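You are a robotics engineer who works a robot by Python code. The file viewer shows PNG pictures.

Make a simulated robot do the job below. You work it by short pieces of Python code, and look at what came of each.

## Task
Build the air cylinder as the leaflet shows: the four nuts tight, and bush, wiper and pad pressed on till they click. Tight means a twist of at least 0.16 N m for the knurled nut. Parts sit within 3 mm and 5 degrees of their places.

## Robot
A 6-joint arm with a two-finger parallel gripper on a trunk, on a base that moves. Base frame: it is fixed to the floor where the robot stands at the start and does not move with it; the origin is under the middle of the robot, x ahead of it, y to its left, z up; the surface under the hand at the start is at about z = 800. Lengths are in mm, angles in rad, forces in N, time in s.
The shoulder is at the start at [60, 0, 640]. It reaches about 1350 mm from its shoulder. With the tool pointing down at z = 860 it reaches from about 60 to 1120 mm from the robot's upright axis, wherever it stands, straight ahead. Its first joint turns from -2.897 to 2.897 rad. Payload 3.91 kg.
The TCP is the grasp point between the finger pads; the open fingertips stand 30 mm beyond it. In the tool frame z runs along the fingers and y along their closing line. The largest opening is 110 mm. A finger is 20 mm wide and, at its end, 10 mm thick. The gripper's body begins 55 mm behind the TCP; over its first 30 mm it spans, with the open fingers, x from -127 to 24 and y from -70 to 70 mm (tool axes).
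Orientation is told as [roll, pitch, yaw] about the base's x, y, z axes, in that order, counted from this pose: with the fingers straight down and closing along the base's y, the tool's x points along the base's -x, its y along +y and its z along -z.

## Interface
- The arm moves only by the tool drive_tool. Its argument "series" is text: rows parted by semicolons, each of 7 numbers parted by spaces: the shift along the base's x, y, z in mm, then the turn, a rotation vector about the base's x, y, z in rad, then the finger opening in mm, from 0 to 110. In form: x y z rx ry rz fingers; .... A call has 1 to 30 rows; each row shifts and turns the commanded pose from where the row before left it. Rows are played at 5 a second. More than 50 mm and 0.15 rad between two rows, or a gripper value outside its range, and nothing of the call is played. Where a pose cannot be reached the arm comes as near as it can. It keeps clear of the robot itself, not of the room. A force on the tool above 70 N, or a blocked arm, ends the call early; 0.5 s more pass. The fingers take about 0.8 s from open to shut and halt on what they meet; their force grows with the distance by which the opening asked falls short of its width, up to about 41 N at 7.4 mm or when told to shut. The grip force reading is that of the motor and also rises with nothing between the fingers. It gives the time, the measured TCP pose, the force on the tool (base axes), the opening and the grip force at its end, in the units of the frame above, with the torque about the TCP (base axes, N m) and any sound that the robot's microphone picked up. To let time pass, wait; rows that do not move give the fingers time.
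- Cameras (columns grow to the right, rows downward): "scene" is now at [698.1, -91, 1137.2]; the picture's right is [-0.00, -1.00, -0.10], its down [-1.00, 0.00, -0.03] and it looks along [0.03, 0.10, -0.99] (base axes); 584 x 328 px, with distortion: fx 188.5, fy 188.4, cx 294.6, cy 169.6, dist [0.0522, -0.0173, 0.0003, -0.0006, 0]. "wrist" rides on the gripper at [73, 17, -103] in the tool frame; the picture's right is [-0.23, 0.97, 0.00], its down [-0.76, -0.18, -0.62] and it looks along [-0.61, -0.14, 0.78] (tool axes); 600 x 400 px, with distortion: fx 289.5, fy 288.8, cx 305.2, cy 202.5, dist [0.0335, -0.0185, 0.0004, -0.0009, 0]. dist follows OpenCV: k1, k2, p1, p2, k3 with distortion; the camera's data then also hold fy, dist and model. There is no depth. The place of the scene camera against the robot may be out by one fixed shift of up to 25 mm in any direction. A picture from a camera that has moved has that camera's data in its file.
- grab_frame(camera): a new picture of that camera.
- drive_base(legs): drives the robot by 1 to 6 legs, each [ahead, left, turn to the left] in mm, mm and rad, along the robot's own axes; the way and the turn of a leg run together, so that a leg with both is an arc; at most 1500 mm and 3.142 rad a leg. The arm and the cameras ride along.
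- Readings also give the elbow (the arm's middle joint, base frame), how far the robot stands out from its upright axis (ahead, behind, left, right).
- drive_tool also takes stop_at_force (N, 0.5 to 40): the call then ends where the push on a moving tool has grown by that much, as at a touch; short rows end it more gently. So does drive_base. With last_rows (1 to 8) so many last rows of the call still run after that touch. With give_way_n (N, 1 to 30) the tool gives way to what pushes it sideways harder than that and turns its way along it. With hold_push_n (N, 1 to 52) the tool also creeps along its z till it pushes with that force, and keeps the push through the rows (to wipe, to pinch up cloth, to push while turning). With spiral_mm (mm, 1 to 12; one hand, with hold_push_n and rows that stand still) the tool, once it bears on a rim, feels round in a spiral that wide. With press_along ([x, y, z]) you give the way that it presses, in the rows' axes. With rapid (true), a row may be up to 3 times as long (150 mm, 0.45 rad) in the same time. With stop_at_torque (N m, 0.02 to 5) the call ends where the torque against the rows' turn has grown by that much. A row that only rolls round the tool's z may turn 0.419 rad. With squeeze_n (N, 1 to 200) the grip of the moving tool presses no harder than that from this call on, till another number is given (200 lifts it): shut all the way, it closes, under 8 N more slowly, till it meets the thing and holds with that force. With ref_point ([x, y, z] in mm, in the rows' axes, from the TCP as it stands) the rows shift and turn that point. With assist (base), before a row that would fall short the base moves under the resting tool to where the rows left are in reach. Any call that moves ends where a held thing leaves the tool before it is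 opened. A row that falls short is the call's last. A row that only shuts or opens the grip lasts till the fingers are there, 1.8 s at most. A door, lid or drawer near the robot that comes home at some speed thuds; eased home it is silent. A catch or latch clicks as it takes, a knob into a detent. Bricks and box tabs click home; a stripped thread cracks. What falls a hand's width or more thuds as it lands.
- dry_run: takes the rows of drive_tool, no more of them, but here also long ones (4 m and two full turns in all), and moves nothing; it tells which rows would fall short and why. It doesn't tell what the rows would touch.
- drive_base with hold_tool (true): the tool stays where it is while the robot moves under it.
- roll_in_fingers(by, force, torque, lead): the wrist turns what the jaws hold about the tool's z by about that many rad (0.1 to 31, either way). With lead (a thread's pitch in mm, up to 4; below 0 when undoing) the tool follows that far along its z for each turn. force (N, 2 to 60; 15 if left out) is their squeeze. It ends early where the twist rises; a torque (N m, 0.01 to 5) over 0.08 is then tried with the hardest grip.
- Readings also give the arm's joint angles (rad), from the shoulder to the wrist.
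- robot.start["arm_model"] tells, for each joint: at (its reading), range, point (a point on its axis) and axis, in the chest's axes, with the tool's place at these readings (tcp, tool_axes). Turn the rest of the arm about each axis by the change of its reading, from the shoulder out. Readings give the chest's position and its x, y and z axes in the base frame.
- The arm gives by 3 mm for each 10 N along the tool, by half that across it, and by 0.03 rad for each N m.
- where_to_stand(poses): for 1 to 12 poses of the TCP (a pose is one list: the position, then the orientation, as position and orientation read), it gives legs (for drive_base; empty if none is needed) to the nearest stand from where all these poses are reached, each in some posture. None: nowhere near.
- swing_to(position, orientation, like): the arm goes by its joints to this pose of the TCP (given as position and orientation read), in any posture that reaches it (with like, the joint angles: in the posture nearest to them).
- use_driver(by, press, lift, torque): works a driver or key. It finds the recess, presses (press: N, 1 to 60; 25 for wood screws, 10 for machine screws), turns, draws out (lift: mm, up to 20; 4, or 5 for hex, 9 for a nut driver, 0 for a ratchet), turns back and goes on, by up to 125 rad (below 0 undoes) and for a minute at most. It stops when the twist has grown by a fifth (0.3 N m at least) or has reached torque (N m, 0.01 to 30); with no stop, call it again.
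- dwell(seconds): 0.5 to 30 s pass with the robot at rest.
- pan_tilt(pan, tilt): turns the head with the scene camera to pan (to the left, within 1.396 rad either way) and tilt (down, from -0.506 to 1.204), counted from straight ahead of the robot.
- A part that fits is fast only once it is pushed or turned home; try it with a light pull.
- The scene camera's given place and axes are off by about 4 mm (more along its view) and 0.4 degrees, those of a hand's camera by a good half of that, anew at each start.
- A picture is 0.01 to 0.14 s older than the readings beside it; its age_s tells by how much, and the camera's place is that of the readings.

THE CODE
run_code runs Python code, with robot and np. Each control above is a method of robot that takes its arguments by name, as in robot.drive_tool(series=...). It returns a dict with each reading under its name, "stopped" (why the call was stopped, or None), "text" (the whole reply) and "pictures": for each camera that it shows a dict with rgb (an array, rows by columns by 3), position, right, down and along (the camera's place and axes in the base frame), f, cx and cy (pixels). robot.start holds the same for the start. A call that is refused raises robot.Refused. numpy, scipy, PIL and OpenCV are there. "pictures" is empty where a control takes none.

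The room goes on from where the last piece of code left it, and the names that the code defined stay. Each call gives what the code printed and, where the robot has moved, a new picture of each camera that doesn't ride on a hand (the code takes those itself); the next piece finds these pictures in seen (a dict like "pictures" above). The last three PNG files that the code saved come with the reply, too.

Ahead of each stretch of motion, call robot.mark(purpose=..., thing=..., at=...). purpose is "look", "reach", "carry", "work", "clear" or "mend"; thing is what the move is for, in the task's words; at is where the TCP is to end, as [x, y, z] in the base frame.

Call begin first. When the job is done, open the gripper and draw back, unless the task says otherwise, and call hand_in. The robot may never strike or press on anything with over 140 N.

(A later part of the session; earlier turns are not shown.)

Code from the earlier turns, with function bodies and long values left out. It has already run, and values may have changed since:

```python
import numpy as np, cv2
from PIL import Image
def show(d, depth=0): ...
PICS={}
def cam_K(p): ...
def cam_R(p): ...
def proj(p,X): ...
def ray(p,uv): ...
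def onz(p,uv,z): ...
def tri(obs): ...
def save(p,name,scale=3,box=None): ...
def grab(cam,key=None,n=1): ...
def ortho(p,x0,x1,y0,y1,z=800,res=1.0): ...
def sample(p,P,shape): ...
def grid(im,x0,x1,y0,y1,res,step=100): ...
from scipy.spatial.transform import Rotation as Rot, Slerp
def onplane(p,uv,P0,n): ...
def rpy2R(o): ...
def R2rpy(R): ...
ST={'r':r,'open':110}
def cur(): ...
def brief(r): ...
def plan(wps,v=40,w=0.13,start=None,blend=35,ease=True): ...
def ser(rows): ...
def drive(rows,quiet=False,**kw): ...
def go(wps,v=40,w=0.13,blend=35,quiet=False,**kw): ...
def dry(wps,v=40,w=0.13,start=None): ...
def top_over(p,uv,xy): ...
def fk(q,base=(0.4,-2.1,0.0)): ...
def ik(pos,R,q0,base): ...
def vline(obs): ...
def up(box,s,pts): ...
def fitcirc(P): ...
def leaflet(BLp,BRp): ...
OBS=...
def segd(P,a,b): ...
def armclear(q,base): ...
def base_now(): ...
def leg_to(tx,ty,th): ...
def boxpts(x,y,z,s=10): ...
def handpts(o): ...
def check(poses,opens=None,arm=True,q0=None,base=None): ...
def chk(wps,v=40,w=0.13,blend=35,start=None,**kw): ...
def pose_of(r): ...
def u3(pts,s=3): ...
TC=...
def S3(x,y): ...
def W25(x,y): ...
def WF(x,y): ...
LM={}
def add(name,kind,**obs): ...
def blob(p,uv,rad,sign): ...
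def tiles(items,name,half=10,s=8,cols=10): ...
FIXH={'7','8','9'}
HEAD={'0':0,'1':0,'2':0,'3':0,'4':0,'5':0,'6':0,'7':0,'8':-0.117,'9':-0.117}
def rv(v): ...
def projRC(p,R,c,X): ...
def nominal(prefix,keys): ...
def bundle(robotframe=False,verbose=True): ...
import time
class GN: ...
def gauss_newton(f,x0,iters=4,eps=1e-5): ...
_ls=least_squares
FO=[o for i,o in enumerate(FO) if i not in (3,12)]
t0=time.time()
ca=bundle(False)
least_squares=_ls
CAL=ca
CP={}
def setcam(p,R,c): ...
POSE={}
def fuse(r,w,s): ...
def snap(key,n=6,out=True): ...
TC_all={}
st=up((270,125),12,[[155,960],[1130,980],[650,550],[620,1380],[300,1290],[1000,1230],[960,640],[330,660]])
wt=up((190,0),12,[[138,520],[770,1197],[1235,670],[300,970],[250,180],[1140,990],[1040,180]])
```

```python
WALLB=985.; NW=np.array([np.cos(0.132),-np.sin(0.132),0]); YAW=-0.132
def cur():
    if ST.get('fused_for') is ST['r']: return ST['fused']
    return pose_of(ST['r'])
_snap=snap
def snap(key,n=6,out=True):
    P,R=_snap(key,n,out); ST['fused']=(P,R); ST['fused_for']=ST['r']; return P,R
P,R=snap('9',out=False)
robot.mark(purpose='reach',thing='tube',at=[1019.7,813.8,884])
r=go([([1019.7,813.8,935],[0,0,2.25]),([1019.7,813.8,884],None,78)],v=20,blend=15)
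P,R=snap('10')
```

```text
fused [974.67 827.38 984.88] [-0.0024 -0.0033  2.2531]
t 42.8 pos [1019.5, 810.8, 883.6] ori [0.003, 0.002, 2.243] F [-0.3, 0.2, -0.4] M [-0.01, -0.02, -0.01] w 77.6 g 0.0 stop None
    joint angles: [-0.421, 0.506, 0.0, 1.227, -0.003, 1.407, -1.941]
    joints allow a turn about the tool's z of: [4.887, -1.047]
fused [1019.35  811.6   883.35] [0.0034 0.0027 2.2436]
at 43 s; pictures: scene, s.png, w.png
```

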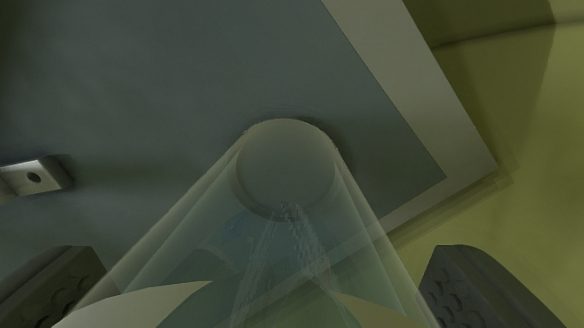

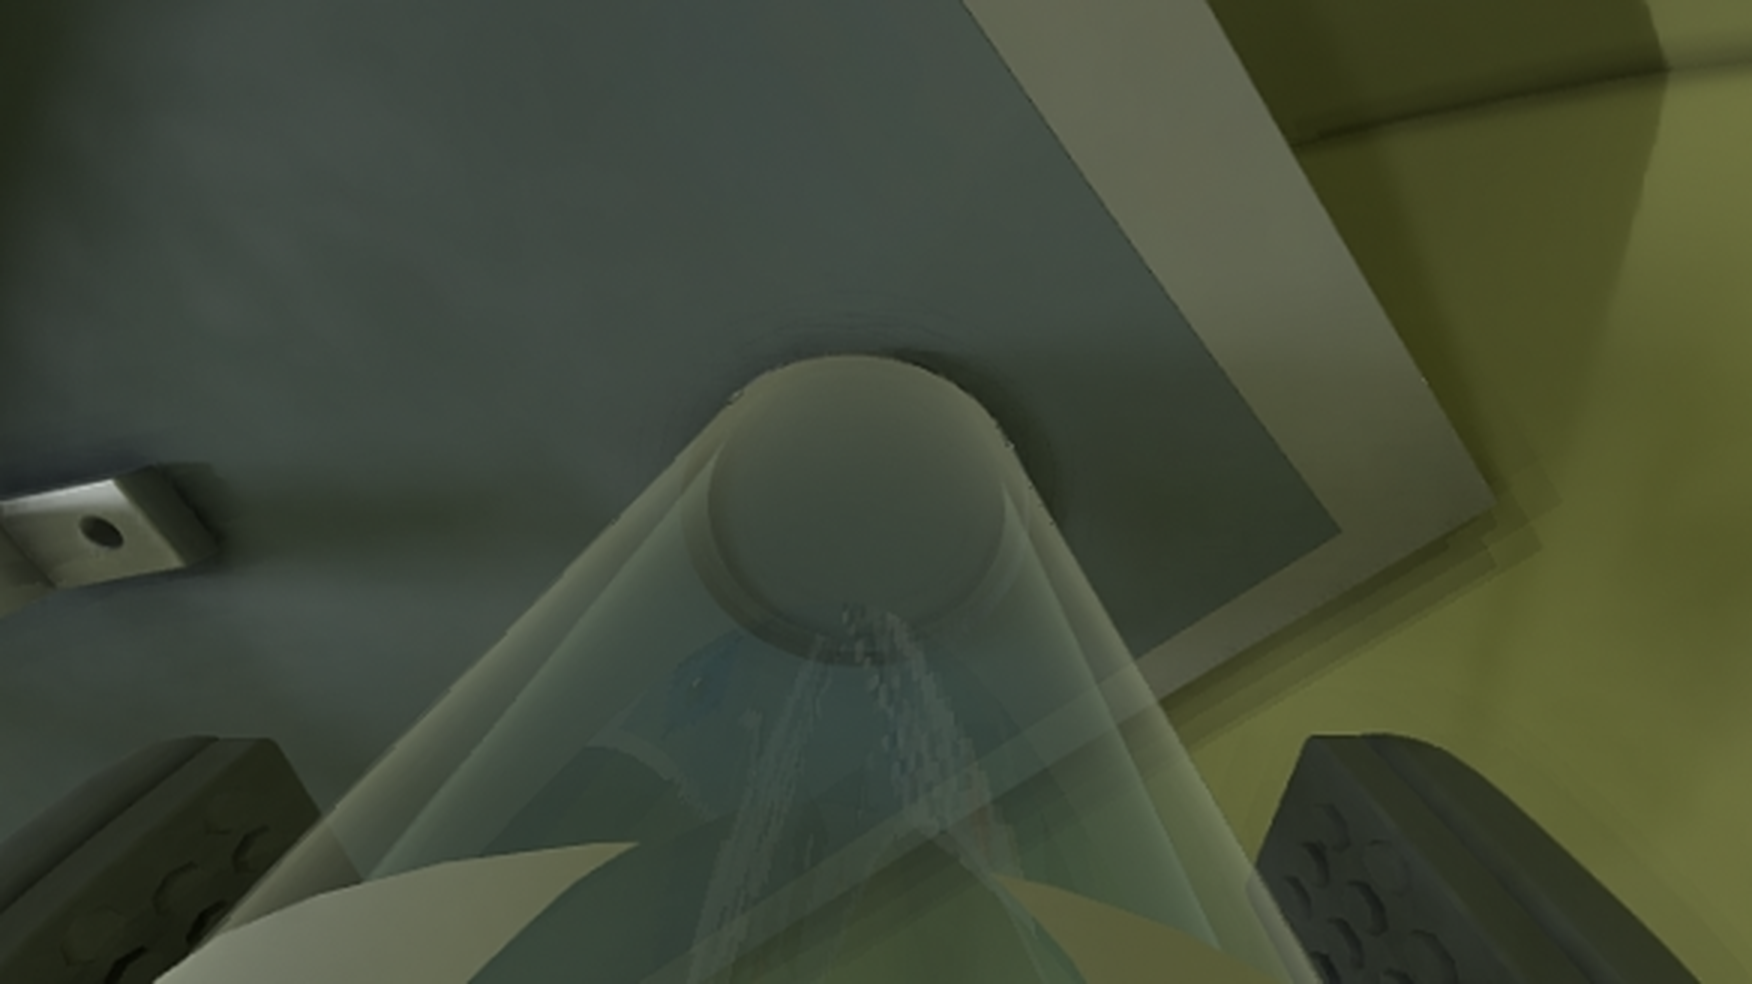

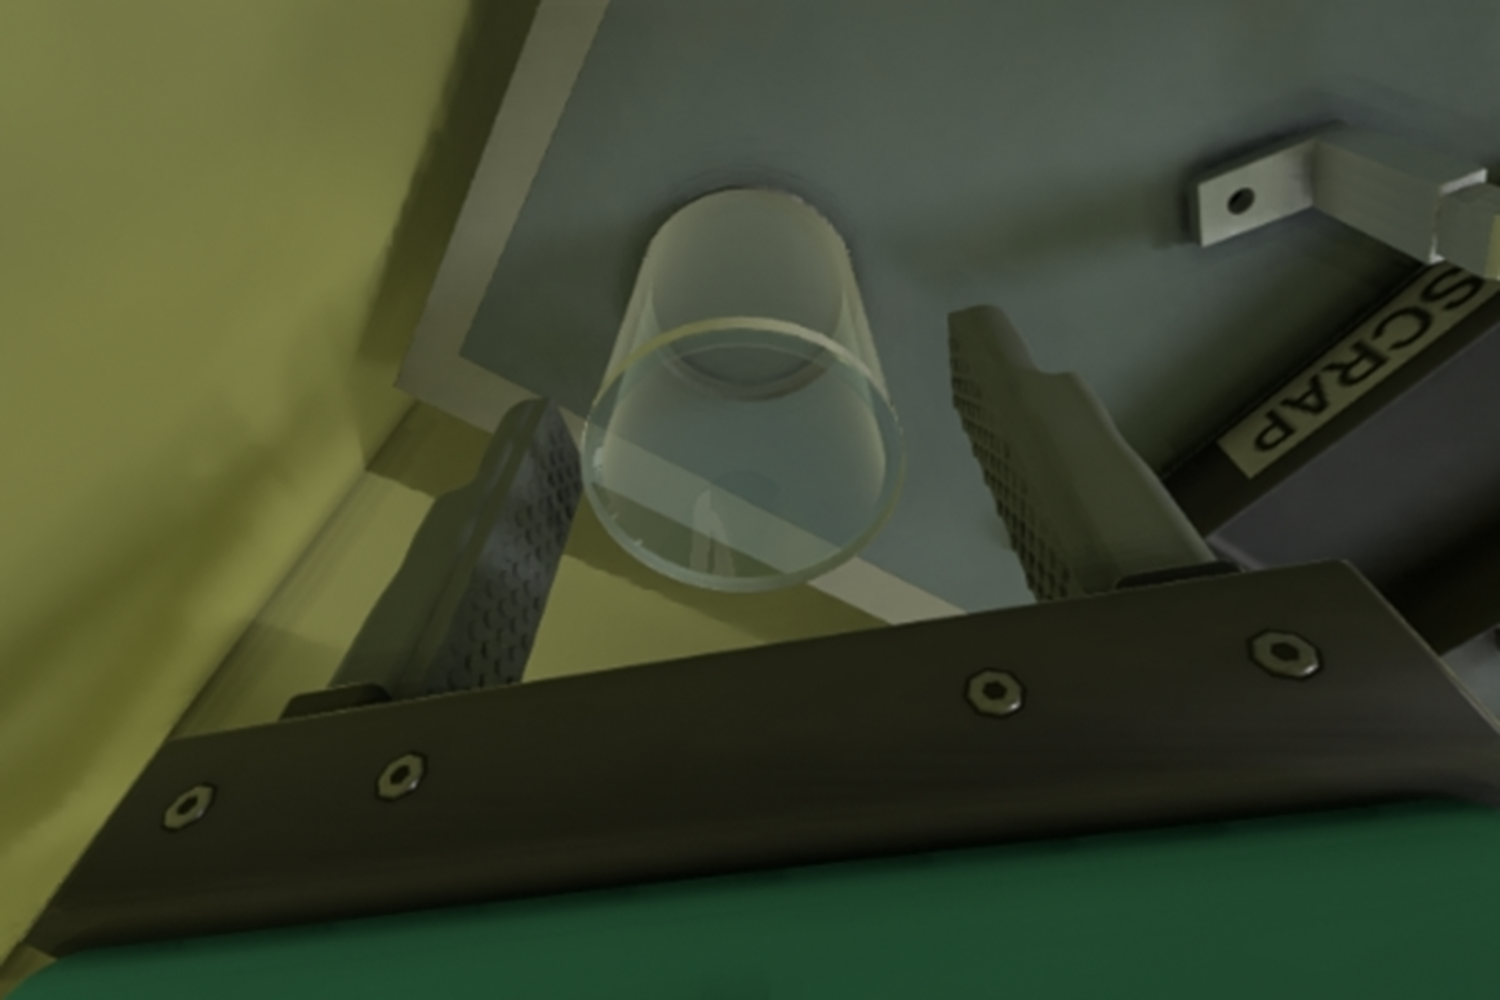

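```python
def circ(c,r,z,n=72,a0=0,a1=2*np.pi):
    a=np.linspace(a0,a1,n); return np.c_[c[0]+r*np.cos(a),c[1]+r*np.sin(a),np.full(n,z)]
def overlay(p,curves,name=None,s=6,box=None,gain=None,pad=14):
    uvs=[proj(p,C) for C in curves]
    if box is None:
        A=np.vstack(uvs); H,Wd=p['rgb'].shape[:2]; box=(max(0,int(A[:,0].min())-pad),max(0,int(A[:,1].min())-pad),min(Wd,int(A[:,0].max())+pad),min(H,int(A[:,1].max())+pad))
    if s is None: s=max(2,int(min(1500/(box[2]-box[0]),1100/(box[3]-box[1]),14)))
    im=p['rgb'][box[1]:box[3],box[0]:box[2]]
    im=np.array(Image.fromarray(im).resize((im.shape[1]*s,im.shape[0]*s),Image.LANCZOS)).astype(float)
    im=np.clip(im*(gain or min(2.5,230/np.percentile(im,99.5))),0,255).astype(np.uint8)
    for uv in uvs:
        for q in (uv-np.array(box[:2])+0.5)*s-0.5: cv2.circle(im,(int(round(q[0]*16)),int(round(q[1]*16))),20,(255,0,255),-1,cv2.LINE_AA,4)
    if name: Image.fromarray(im).save(name); print(name,'box',box,'s',s)
    return im
wt=u3([[583,455],[906,455],[740,317],[745,591]],2.5)
for z in (878,880,882): print(z,fitcirc(onz(CP['w10'],wt,z)))
print(fitcirc(onz(CP['s10'],u3([[850,353],[735,398],[1010,440],[850,665],[682,520],[740,625]]),799.5)))
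c=[1019.7,813.8]
overlay(CP['w10'],[circ(c,28.5,880),circ(c,28.5,799.5)],'a.png',None); overlay(CP['s10'],[circ(c,28.5,799.5),circ(c,25.2,799.5)],'b.png',None);
```

```text
878 (array([1020.03472086,  813.33501016]), np.float64(28.719524225684175))
880 (array([1020.61385563,  812.02147528]), np.float64(28.1678577375438))
882 (array([1021.1929904 ,  810.70794041]), np.float64(27.61619124941003))
(array([1021.8201696,  811.2586675]), np.float64(29.813375308841593))
a.png box (217, 59, 377, 252) s 5
b.png box (214, 99, 355, 229) s 8
at 43 s; pictures: a.png, b.png
```

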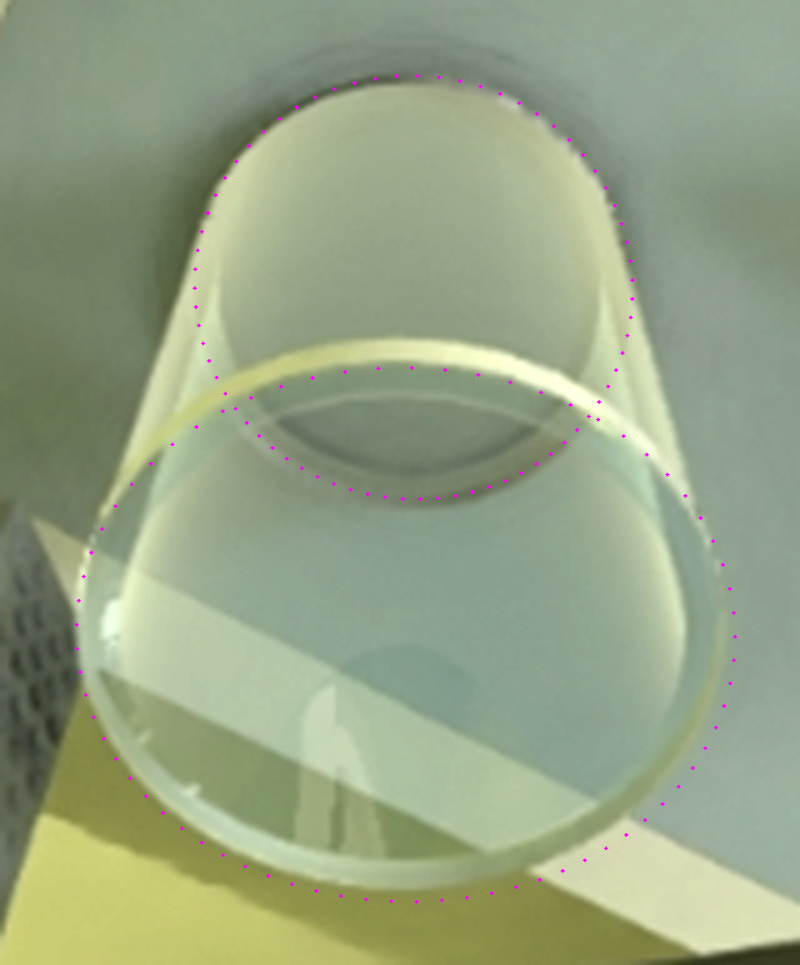

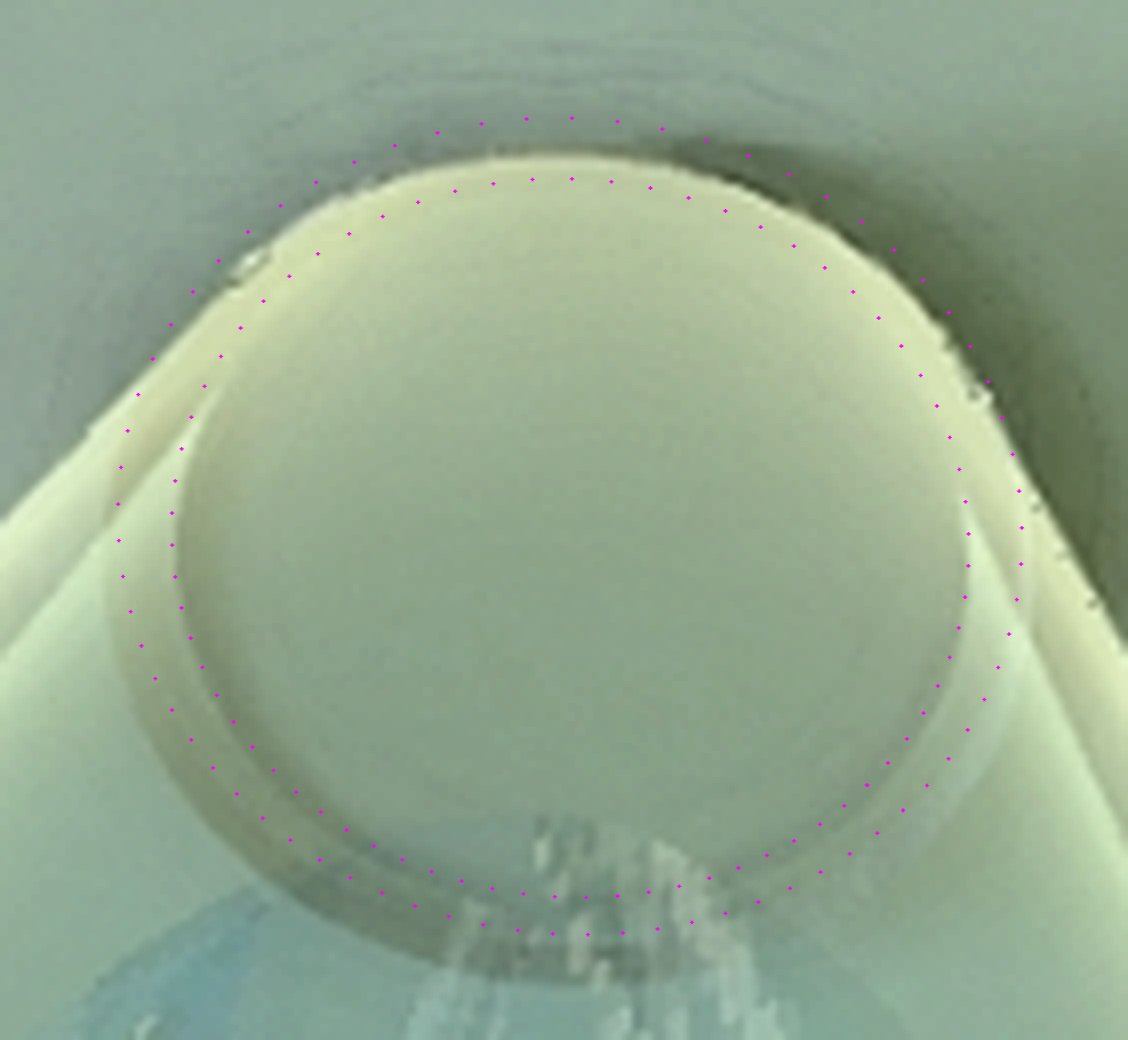

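```python
def grip(o,quiet=False,**kw): return drive([[0,0,0,0,0,0,o]],quiet,**kw)
robot.mark(purpose='reach',thing='tube',at=[1019.7,812,884])
r=grip(0,squeeze_n=30)
P,R=snap('11')
def addview(k):
    TC[k]=TC_all[k]; FIXH.add(k); HEAD[k]=0
addview('10')
add('tcorner','m',s10=S3(1341,531),w10=W25(461,353)); add('tcorner2','m',s10=S3(1497,505),w10=W25(394,382))
add('fhole','d',s9=blob(PICS['s9'],S3(604,494),4,-1),s10=blob(PICS['s10'],S3(101,532),9,-1),w10=blob(PICS['w10'],W25(1240,201),7,-1))
tiles([(n+k,PICS[k],LM[n]['obs'][k]) for n in ('tcorner','tcorner2','fhole') for k in LM[n]['obs']],'a.png',cols=6,half=12,s=10)
```

```text
t 44.4 pos [1019.7, 810.7, 883.4] ori [0.008, 0.002, 2.245] F [0.8, -0.3, -1.0] M [-0.05, -0.01, -0.01] w 55.0 g 23.9 stop None
    mean force: [0.04, 0.23, 0.08]
    joint angles: [-0.421, 0.508, 0.0, 1.225, -0.005, 1.41, -1.941]
    joints allow a turn about the tool's z of: [4.887, -1.047]
fused [1019.2   811.76  883.06] [7.5000e-03 2.1000e-03 2.2443e+00]
at 44 s; pictures: scene, s.png, w.png, a.png
```

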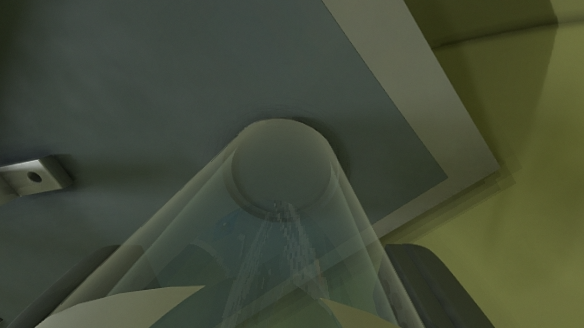

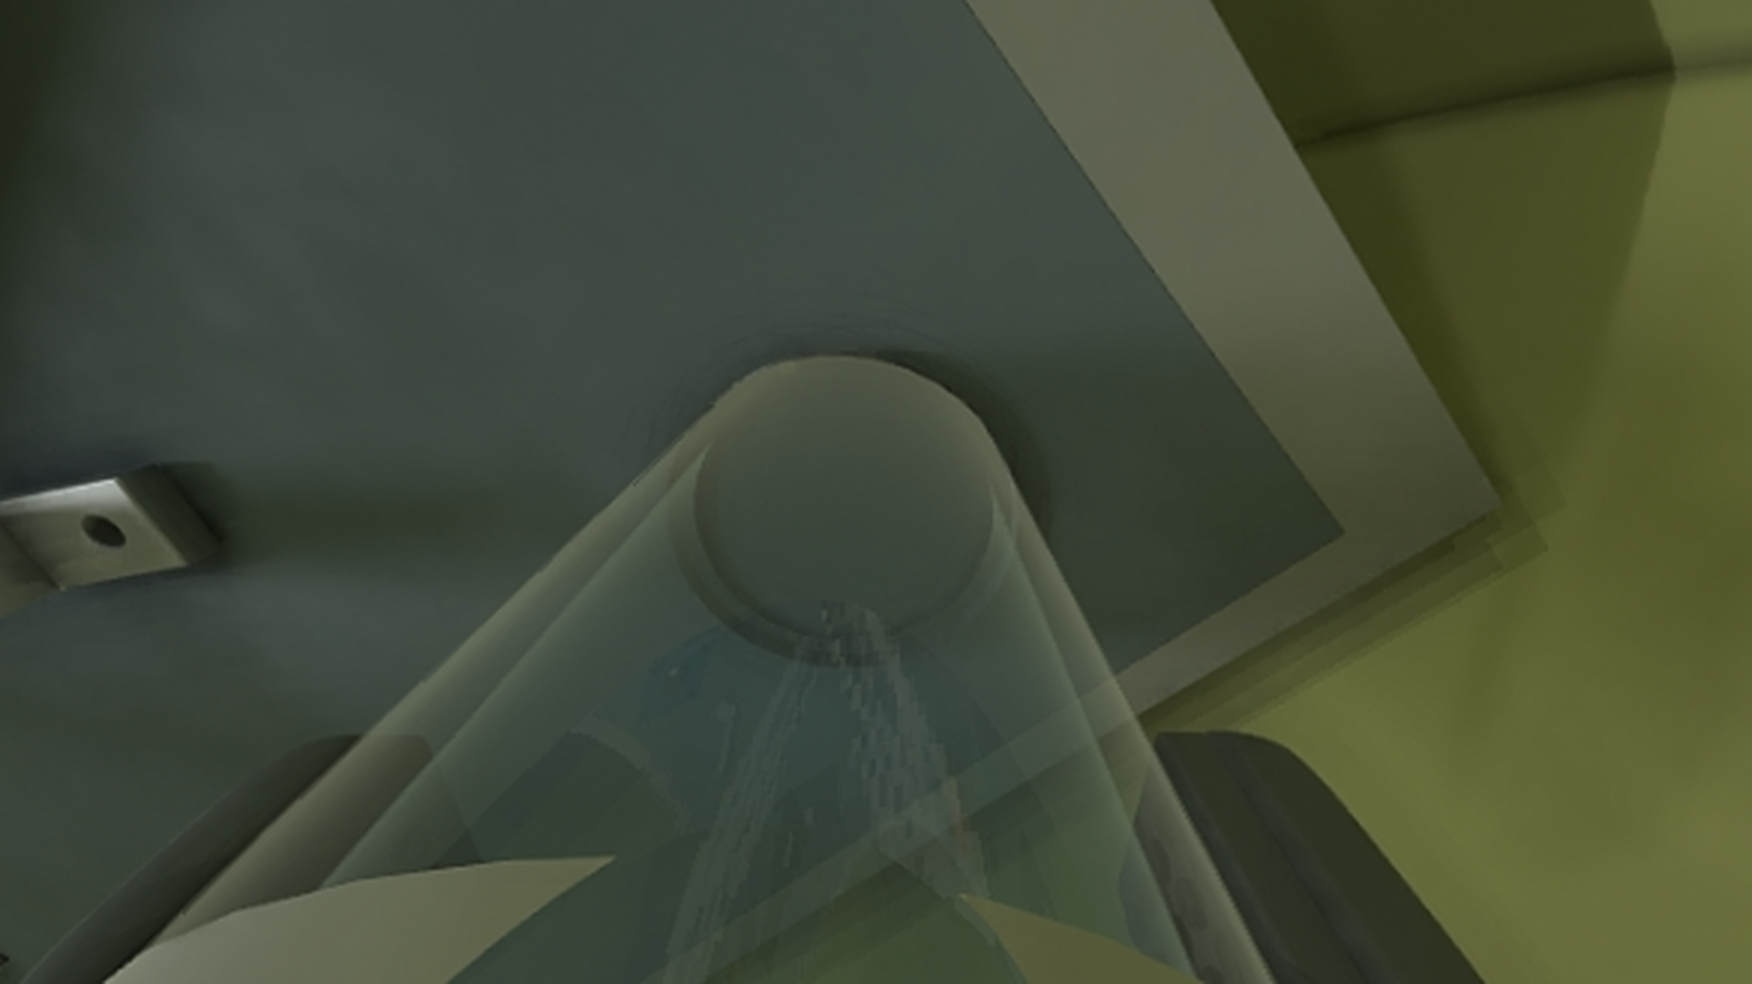

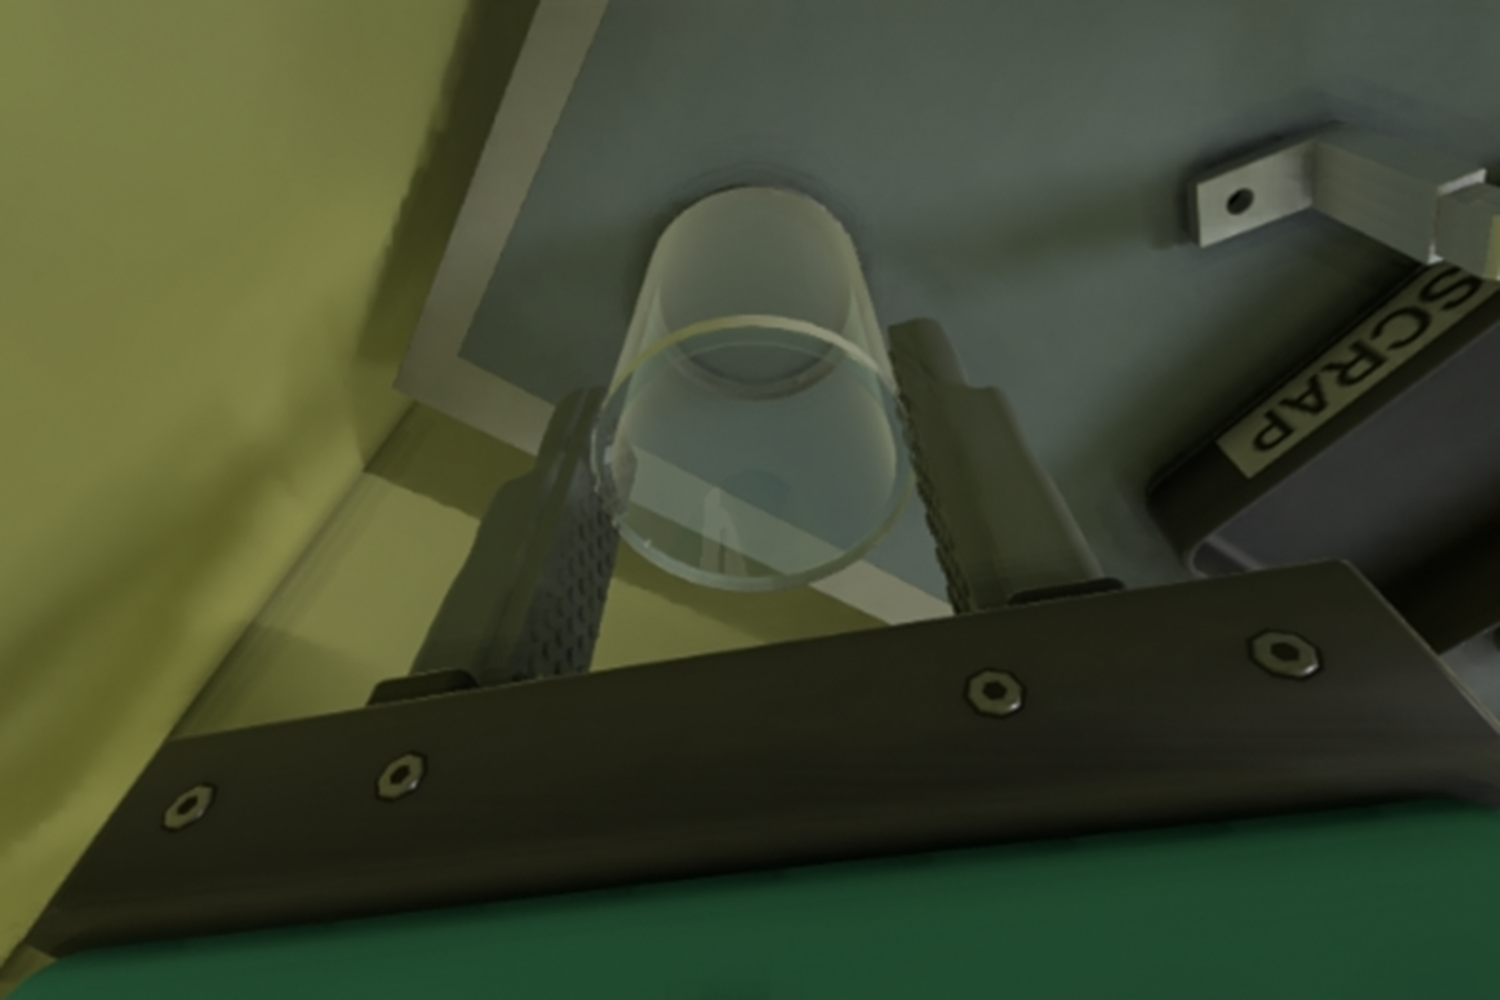

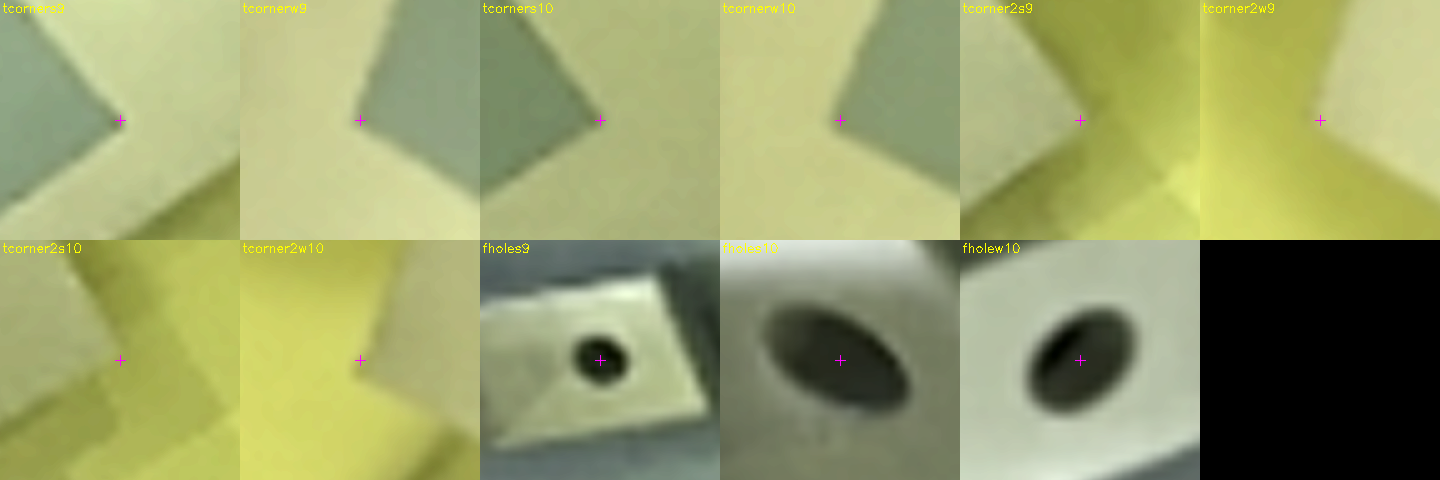

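```python
for n,k,d in [('tcorner','s9',(.3,.3)),('tcorner','w9',(-.7,.2)),('tcorner','s10',(.1,.1)),('tcorner','w10',(-1,.5)),('tcorner2','s9',(.5,0)),('tcorner2','w9',(-.8,0)),('tcorner2','s10',(.3,.2)),('tcorner2','w10',(-.9,1.2)),('fhole','s10',(-.3,-.1)),('fhole','w10',(.2,0))]: LM[n]['obs'][k]+=d
for n in LM:
    if n in ca['X']: LM[n]['X']=ca['X'][n]
def bundle2():
    global least_squares
    least_squares=lambda f,x0,**k: gauss_newton(f,x0)
    try: c=bundle(False)
    finally: least_squares=_ls
    for n in LM: LM[n]['X']=c['X'][n]
    return c
cb=bundle2()
for n,X in cb['X'].items(): print(n,X.round(1),end='; ')
def usecal(c):
    global CAL
    CAL=c
    for k,(P,R,o) in POSE.items():
        CP['w'+k]=setcam(PICS['w'+k],CAL['wR']@R.T,P+R@CAL['wc']); CP['s'+k]=setcam(PICS['s'+k],CAL['sR']@R.T,P+R@CAL['sc']+CAL['S'])
    for k,(R,cc) in c['C'].items():
        if k in PICS: CP[k]=setcam(PICS[k],R,cc)
usecal(cb)
sb=up((214,99),8,[[560,152],[250,255],[980,390],[570,982],[105,550],[290,900],[1030,620]])
wb=up((217,59),5,[[410,80],[410,505],[230,170],[590,165],[280,450],[560,445]])
for z in (799,802,805): print(z,fitcirc(onz(CP['s10'],sb,z)),fitcirc(onz(CP['w10'],wb,z)))
```

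```text
cost 58.7 n 224
    finger s1 -1 -1 [-0.78 -0.11]
    finger w0 1 1 [ 0.04 -0.96]
wrist [-5.4210e-01  4.2080e-01  3.5282e+00 -1.4000e-03 -6.9000e-03  3.0000e-04] [0.3779 0.2906 0.6583 0.0017 0.0016 0.0011]
scene [ 1.7856e+00 -5.4440e-01  7.3492e+00 -2.2000e-03  7.0000e-03 -4.0000e-03] S [11.01 -4.14 -5.29] [0.36 0.29 0.8 ] fing [-0.61 -0.17  0.55]
A [ 598.6 -130.8  810.8]; B [ 582.4 -251.7  809.9]; C [ 507.3 -118.7  809.8]; D [ 491.4 -239.6  810.5]; R1 [ 571.5 -165.1  950.5]; R2 [ 565.4 -211.2  950.1]; R3 [ 525.8 -159.3  949.7]; R4 [ 519.6 -204.9  950.7]; redT [703.9 792.2 833.5]; blueT [605.8 815.4 833.3]; nutA [699.9 876.8 819.9]; nutB [623.6 882.5 821.4]; nutD [ 650.9 -685.2  819.9]; sleeve [ 732.6 -578.9  822. ]; orT [475.7  54.1 834.5]; grT [963.  279.9 834. ]; capH1 [550.5 253.2 824.1]; capH2 [523.1 290.7 824.2]; capH3 [485.6 263.3 824.2]; capH4 [513.  225.7 824.1]; sigS1 [673.3 590.6 807.2]; sigS2 [663.9 519.3 807.2]; tcorner [1084.6  861.9  799.9]; tcorner2 [1099.   879.6  800.1]; lTL [ 875.3  561.3 1062.8]; sBL [706.4 -72.1 805.4]; sBR [ 654.3 -488.6  803.3]; sTR [ 803.1 -508.1 1063.6]; aTR [ 490.3 -780.  1064. ]; aBR [ 340.8 -738.7  804.1]; pad [597.9  16.3 818.4]; fhole [927.3 740.7 805.8]; 799 (array([1021.210239  ,  810.90078707]), np.float64(29.970838718483968)) (array([1019.07596469,  814.30716346]), np.float64(28.594128513298116))
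802 (array([1020.39023081,  812.28382128]), np.float64(28.936007113068257)) (array([1019.58114708,  813.17154813]), np.float64(28.12647236706727))
805 (array([1019.57022262,  813.66685549]), np.float64(27.901175507652226)) (array([1020.08632947,  812.03593279]), np.float64(27.658816220836698))
at 44 s; pictures: none, as the robot has not moved
```

```python
X=CAL['X']
def leaflet2(BLp,BRp):
    BLp=np.r_[BLp[:2],803.];BRp=np.r_[BRp[:2],803.]; e=(BRp-BLp)/np.linalg.norm(BRp-BLp); n=np.cross([0,0,1],e)
    upv=n*153+np.array([0,0,263.]); return np.array([BLp+(BRp-BLp)*a+upv*b for a in np.linspace(0,1,86) for b in np.linspace(0,1,62)])
lBR=onz(CP['s0'],S3(468,654),803)[0]; lBL=onz(CP['s7'],S3(882,413),803)[0]; aBL=onz(CP['s1'],S3(1243,515),803)[0]; print(lBL,lBR,aBL)
OBS['left']=leaflet2(lBL,lBR); OBS['signal']=leaflet2(X['sBL'],X['sBR']); OBS['air']=leaflet2(aBL,X['aBR'])
print(OBS['left'][61],OBS['left'][-1],OBS['signal'][61],OBS['signal'][-1],OBS['air'][61],OBS['air'][-1])
st=tri([(CP['s7'],S3(946,708)),(CP['s2'],S3(540,523)),(CP['s8'],S3(998,714))]); print('srod',st)
OBS['srod']=np.array([[st[0][0],st[0][1],z] for z in range(800,int(st[0][2])+5,10)])
OBS['edge']=np.array([[404+0.133*y,y,z] for y in range(-1300,960,15) for z in (760,800)])
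print('edge',onz(CP['s1'],u3([[450,528],[1460,641]]),800))
print('piston',tri([(CP['s0'],S3(540,119)),(CP['s6'],S3(1549,501))]))
print('wiper',tri([(CP['s0'],S3(770,171)),(CP['w0'],W25(987,549)),(CP['s6'],S3(1738,566))]))
print('bush',tri([(CP['s1'],S3(772,482)),(CP['s7'],S3(1672,817)),(CP['s8'],S3(1684,820))]))
print('ring',onz(CP['s1'],S3(1052,543),808)); print('nutC',tri([(CP['s2'],S3(773,600)),(CP['s7'],S3(961,682))]))
CYL=np.mean([X[k] for k in ('R1','R2','R3','R4')],0); print('cyl',CYL)
for base in [(20,-100,-0.132),(10,-200,-0.132),(-10,-350,-0.132),(-30,-500,-0.132)]:
    print(base)
    for nm,p,o in [('cyl',[545,-185,920],[0,0,-.132]),('sleeve',[732.6,-579,833],[0,0,-.132]),('nutD',[651,-685,833],[0,0,-.132]),('piston',[950,135,990],[0,0,2.25]),('wiper',[920,5,835],[0,0,2.25]),('cap',[518,258,835],[0,0,0.6]),('nutC',[520,520,835],[0,0,0])]:
        q,e=ik(np.array(p,float),o,[0,0.3,0,1.3,0,1.5,-o[2]],base); print('   ',nm,q.round(2),round(e,1),{k:v for k,v in armclear(q,base).items() if v<160})
```

```text
[727.47652711 595.26481518 803.        ] [634.25839604 188.32431197 803.        ] [ 441.7797215 -334.5216966  803.       ]
[ 876.61368863  561.10186664 1066.        ] [ 783.39555756  154.16136343 1066.        ] [ 858.25796292  -91.15057923 1066.        ] [ 806.13655445 -507.57782131 1066.        ] [ 590.22040995 -371.5940854  1066.        ] [ 489.2902584  -775.72615416 1066.        ]
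srod (array([ 634.32425611,  560.36151635, 1029.51084198]), [0.6, 1.16, 1.18])
edge [[ 428.33730436  195.65713713  800.        ]
 [ 331.54198772 -524.32730362  800.        ]]
piston (array([947.50363479, 136.07322529, 815.10484247]), [0.71, 0.71])
wiper (array([913.26907471,   2.04559271, 808.58506865]), [0.05, 0.89, 0.86])
bush (array([477.32800916, -32.12428156, 822.43382759]), [0.75, 0.38, 0.81])
ring [[ 422.27495503 -213.27911217  808.        ]]
nutC (array([533.34404797, 517.78076255, 820.08013234]), [0.26, 0.26])
cyl [ 545.56535105 -185.12936013  950.27100724]
(20, -100, -0.132)
    cyl [ 0.04 -0.19  0.    2.04  0.    1.29 -0.04] 0.0 {}
    sleeve [ 0.5   0.4   0.    1.5  -0.    1.25 -0.5 ] 0.0 {'signal': 80, 'air': 37}
    nutD [ 0.66  0.41  0.    1.48 -0.    1.25 -0.66] 0.0 {'air': 22}
    piston [-0.4   0.57  0.    0.93  0.    1.64 -1.98] 0.0 {'left': 134}
    wiper [-0.26  0.47  0.    1.38  0.    1.29 -2.12] 0.0 {'signal': 85}
    cap [-0.82  0.02  0.    2.    0.    1.13  0.09] 0.0 {}
    nutC [-1.09  0.33  0.    1.6   0.    1.22  0.96] 0.0 {'srod': 121}
(10, -200, -0.132)
    cyl [-0.17 -0.18  0.    2.03  0.    1.29  0.17] 0.0 {}
    sleeve [ 0.38  0.33  0.    1.61 -0.    1.21 -0.38] 0.0 {'signal': 80, 'air': 42}
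    nutD [ 0.56  0.31  0.    1.62 -0.    1.21 -0.56] 0.0 {'air': 26}
    piston [-0.5   0.68  0.    0.75  0.    1.71 -1.88] 0.0 {'left': 132, 'edge': 140}
    wiper [-0.37  0.52  0.    1.3   0.    1.32 -2.01] 0.0 {'signal': 76}
    cap [-0.93  0.14  0.    1.86  0.    1.15  0.2 ] 0.0 {}
    nutC [-1.15  0.48  0.    1.37  0.    1.29  1.01] 0.0 {'srod': 121}
(-10, -350, -0.132)
    cyl [-0.46 -0.1   0.    1.96  0.    1.29  0.46] 0.0 {}
    sleeve [ 0.18  0.26  0.    1.7  -0.    1.18 -0.18] 0.0 {'signal': 80, 'air': 45}
    nutD [ 0.37  0.21  0.    1.77 -0.    1.17 -0.37] 0.0 {'air': 29}
    piston [-0.63  1.    0.    0.16  0.    1.95 -1.75] 18.7 {'left': 115, 'signal': 158, 'edge': 43}
    wiper [-0.52  0.65  0.    1.09  0.    1.4  -1.86] 0.0 {'signal': 60, 'edge': 152}
    cap [-1.05  0.34  0.    1.58  0.    1.22  0.32] 0.0 {}
    nutC [-1.21  0.77  0.    0.88  0.    1.5   1.08] 0.0 {'srod': 121}
(-30, -500, -0.132)
    cyl [-0.69  0.04  0.    1.81  0.    1.29  0.69] 0.0 {}
    sleeve [-0.03  0.24  0.    1.73  0.    1.18  0.03] 0.0 {'signal': 80, 'air': 47}
    nutD [ 0.15  0.14  0.    1.85 -0.    1.15 -0.15] 0.0 {'air': 29}
    piston [-0.74  1.02  0.    0.16  0.    1.79 -1.64] 90.5 {'left': 118, 'signal': 139, 'air': 110, 'edge': 45}
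    wiper [-0.65  0.86  0.    0.71  0.    1.57 -1.73] 0.0 {'signal': 41, 'air': 123, 'edge': 96}
    cap [-1.13  0.58  0.    1.21  0.    1.35  0.4 ] 0.0 {}
    nutC [-1.26  1.15  0.    0.16  0.    1.74  1.12] 51.1 {'edge': 134}
at 44 s; pictures: none, as the robot has not moved
```

```python
def handpts(o):
    hw=max(62,o/2+15)
    return {'fing':np.vstack([boxpts((-10,10),(o/2,o/2+12),(-55,30),6),boxpts((-10,10),(-o/2-12,-o/2),(-55,30),6)]),
      'palm':boxpts((-23,23),(-hw,hw),(-100,-55)),'head':boxpts((-115,-24),(-40,40),(-160,-55)),
      'cam':boxpts((45,88),(-3,37),(-130,-88)),'wrist':boxpts((-42,42),(-42,42),(-250,-100))}
def Rlean(yaw,lean): return rpy2R([0,lean,yaw])
for base in [(60,-40,YAW),(60,-120,YAW)]:
  for rel,lean in [(2.36,0.35),(2.36,0.26),(2.5,0.3)]:
    print(base,rel,lean,end=' '); check([(np.array([947.5,136,955.]),rpy2R([0,-lean,YAW+rel])@np.eye(3))],[40],q0=[0,0.5,0,1,0,1.5,-2],base=base)
    print(base,rel,-lean,end=' '); check([(np.array([947.5,136,955.]),rpy2R([0,lean,YAW+rel])@np.eye(3))],[40],q0=[0,0.5,0,1,0,1.5,-2],base=base)
W=[([1012,813,935],None),([900,790,1080],[0,0,1.9]),([620,720,1190],[0,0,0.6]),([600,470,1190],[0,0,YAW])]
rows=chk(W,v=42,w=0.14,blend=90); print(robot.dry_run(series=ser(rows))['text'])
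```

```text
(60, -40, -0.132) 2.36 0.35 close: {'fing-backwall': (21, 0), 'palm-backwall': (-19, 0), 'head-backwall': (12, 0), 'cam-backwall': (-28, 0), 'wrist-backwall': (-54, 0)} ik err 0.0 q end [-0.27  0.51  0.    1.12  0.31  1.68 -2.08]
(60, -40, -0.132) 2.36 -0.35 close: {'fing-backwall': (27, 0), 'palm-backwall': (18, 0), 'head-left': (12, 0), 'cam-backwall': (24, 0), 'wrist-backwall': (30, 0), 'ARM-left': (46, 0)} ik err 0.0 q end [-0.42  0.4   0.    1.3  -0.33  1.33 -1.87]
(60, -40, -0.132) 2.36 0.26 close: {'fing-backwall': (24, 0), 'palm-backwall': (-14, 0), 'head-backwall': (22, 0), 'cam-backwall': (-22, 0), 'wrist-backwall': (-40, 0)} ik err 0.0 q end [-0.29  0.5   0.    1.14  0.23  1.64 -2.07]
(60, -40, -0.132) 2.36 -0.26 close: {'fing-backwall': (28, 0), 'palm-backwall': (14, 0), 'head-left': (23, 0), 'cam-backwall': (17, 0), 'wrist-backwall': (23, 0), 'ARM-left': (51, 0)} ik err 0.0 q end [-0.4   0.41  0.    1.27 -0.24  1.37 -1.92]
(60, -40, -0.132) 2.5 0.3 close: {'fing-backwall': (23, 0), 'palm-backwall': (-14, 0), 'head-backwall': (20, 0), 'cam-backwall': (-36, 0), 'wrist-backwall': (-52, 0)} ik err 0.0 q end [-0.29  0.52  0.    1.1   0.24  1.7  -2.2 ]
(60, -40, -0.132) 2.5 -0.3 close: {'fing-backwall': (29, 0), 'palm-backwall': (21, 0), 'head-left': (11, 0), 'cam-backwall': (15, 0), 'wrist-backwall': (30, 0), 'ARM-left': (49, 0)} ik err 0.0 q end [-0.41  0.39  0.    1.3  -0.27  1.31 -2.04]
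(60, -120, -0.132) 2.36 0.35 close: {'fing-backwall': (21, 0), 'palm-backwall': (-19, 0), 'head-backwall': (12, 0), 'cam-backwall': (-28, 0), 'wrist-backwall': (-54, 0)} ik err 0.0 q end [-0.36  0.55  0.    1.07  0.32  1.67 -1.99]
(60, -120, -0.132) 2.36 -0.35 close: {'fing-backwall': (27, 0), 'palm-backwall': (18, 0), 'head-left': (12, 0), 'cam-backwall': (24, 0), 'wrist-backwall': (30, 0), 'ARM-left': (44, 0)} ik err 0.0 q end [-0.51  0.45  0.    1.22 -0.34  1.39 -1.8 ]
(60, -120, -0.132) 2.36 0.26 close: {'fing-backwall': (24, 0), 'palm-backwall': (-14, 0), 'head-backwall': (22, 0), 'cam-backwall': (-22, 0), 'wrist-backwall': (-40, 0)} ik err 0.0 q end [-0.38  0.53  0.    1.08  0.24  1.63 -1.98]
(60, -120, -0.132) 2.36 -0.26 close: {'fing-backwall': (28, 0), 'palm-backwall': (14, 0), 'head-left': (23, 0), 'cam-backwall': (17, 0), 'wrist-backwall': (23, 0), 'ARM-left': (50, 0)} ik err 0.0 q end [-0.49  0.46  0.    1.2  -0.25  1.42 -1.84]
(60, -120, -0.132) 2.5 0.3 close: {'fing-backwall': (23, 0), 'palm-backwall': (-14, 0), 'head-backwall': (20, 0), 'cam-backwall': (-36, 0), 'wrist-backwall': (-52, 0)} ik err 0.0 q end [-0.38  0.55  0.    1.05  0.26  1.7  -2.11]
(60, -120, -0.132) 2.5 -0.3 close: {'fing-backwall': (29, 0), 'palm-backwall': (21, 0), 'head-left': (11, 0), 'cam-backwall': (15, 0), 'wrist-backwall': (30, 0), 'ARM-left': (48, 0)} ik err 0.0 q end [-0.5   0.44  0.    1.23 -0.28  1.35 -1.96]
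23 rows
close: {'palm-backwall': (23, 0), 'cam-backwall': (17, 0), 'wrist-backwall': (23, 0)} ik err 0.0 q end [ 0.07 -0.23  0.    1.58  0.    1.8  -0.06]
every row is in reach
at 44 s; pictures: scene
```

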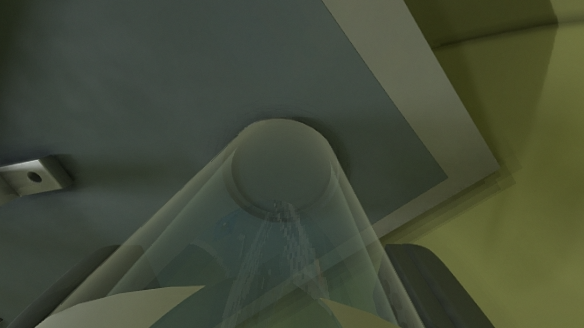

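```python
robot.mark(purpose='carry',thing='tube',at=[545,-185,1170])
W=[([1012,813,940],None),([900,790,1080],[0,0,1.9]),([640,680,1170],[0,0,0.6]),([604,418,1170],[0,0,-0.117])]
r=go(W,v=42,w=0.14,blend=90)
if not r['stopped'] and r['gripper_width']>50:
    r=robot.drive_base(legs=[leg_to(60,-40,YAW)]); ST['r']=r; brief(r); print(base_now())
    P,R=snap('12')
```

```text
t 50.6 pos [605.1, 419.2, 1169.4] ori [-0.002, 0.006, -0.113] F [-0.4, 0.2, -1.1] M [-0.01, 0.04, -0.04] w 55.0 g 24.2 stop None
    joint angles: [0.18, -0.22, 0.0, 1.6, -0.005, 1.763, -0.185]
    joints allow a turn about the tool's z of: [3.142, -2.618]
t 54.1 pos [541.7, -197.1, 1170.6] ori [-0.005, 0.005, -0.136] F [-0.4, -0.4, -0.6] M [-0.02, -0.04, 0.02] w 55.0 g 24.2 stop None
    joint angles: [0.18, -0.22, 0.0, 1.6, -0.005, 1.763, -0.185]
[ 61.2  -49.6   -0.14]
fused [ 541.36 -196.9  1170.31] [-0.0048  0.0047 -0.1354]
at 54 s; pictures: scene, s.png, w.png
```

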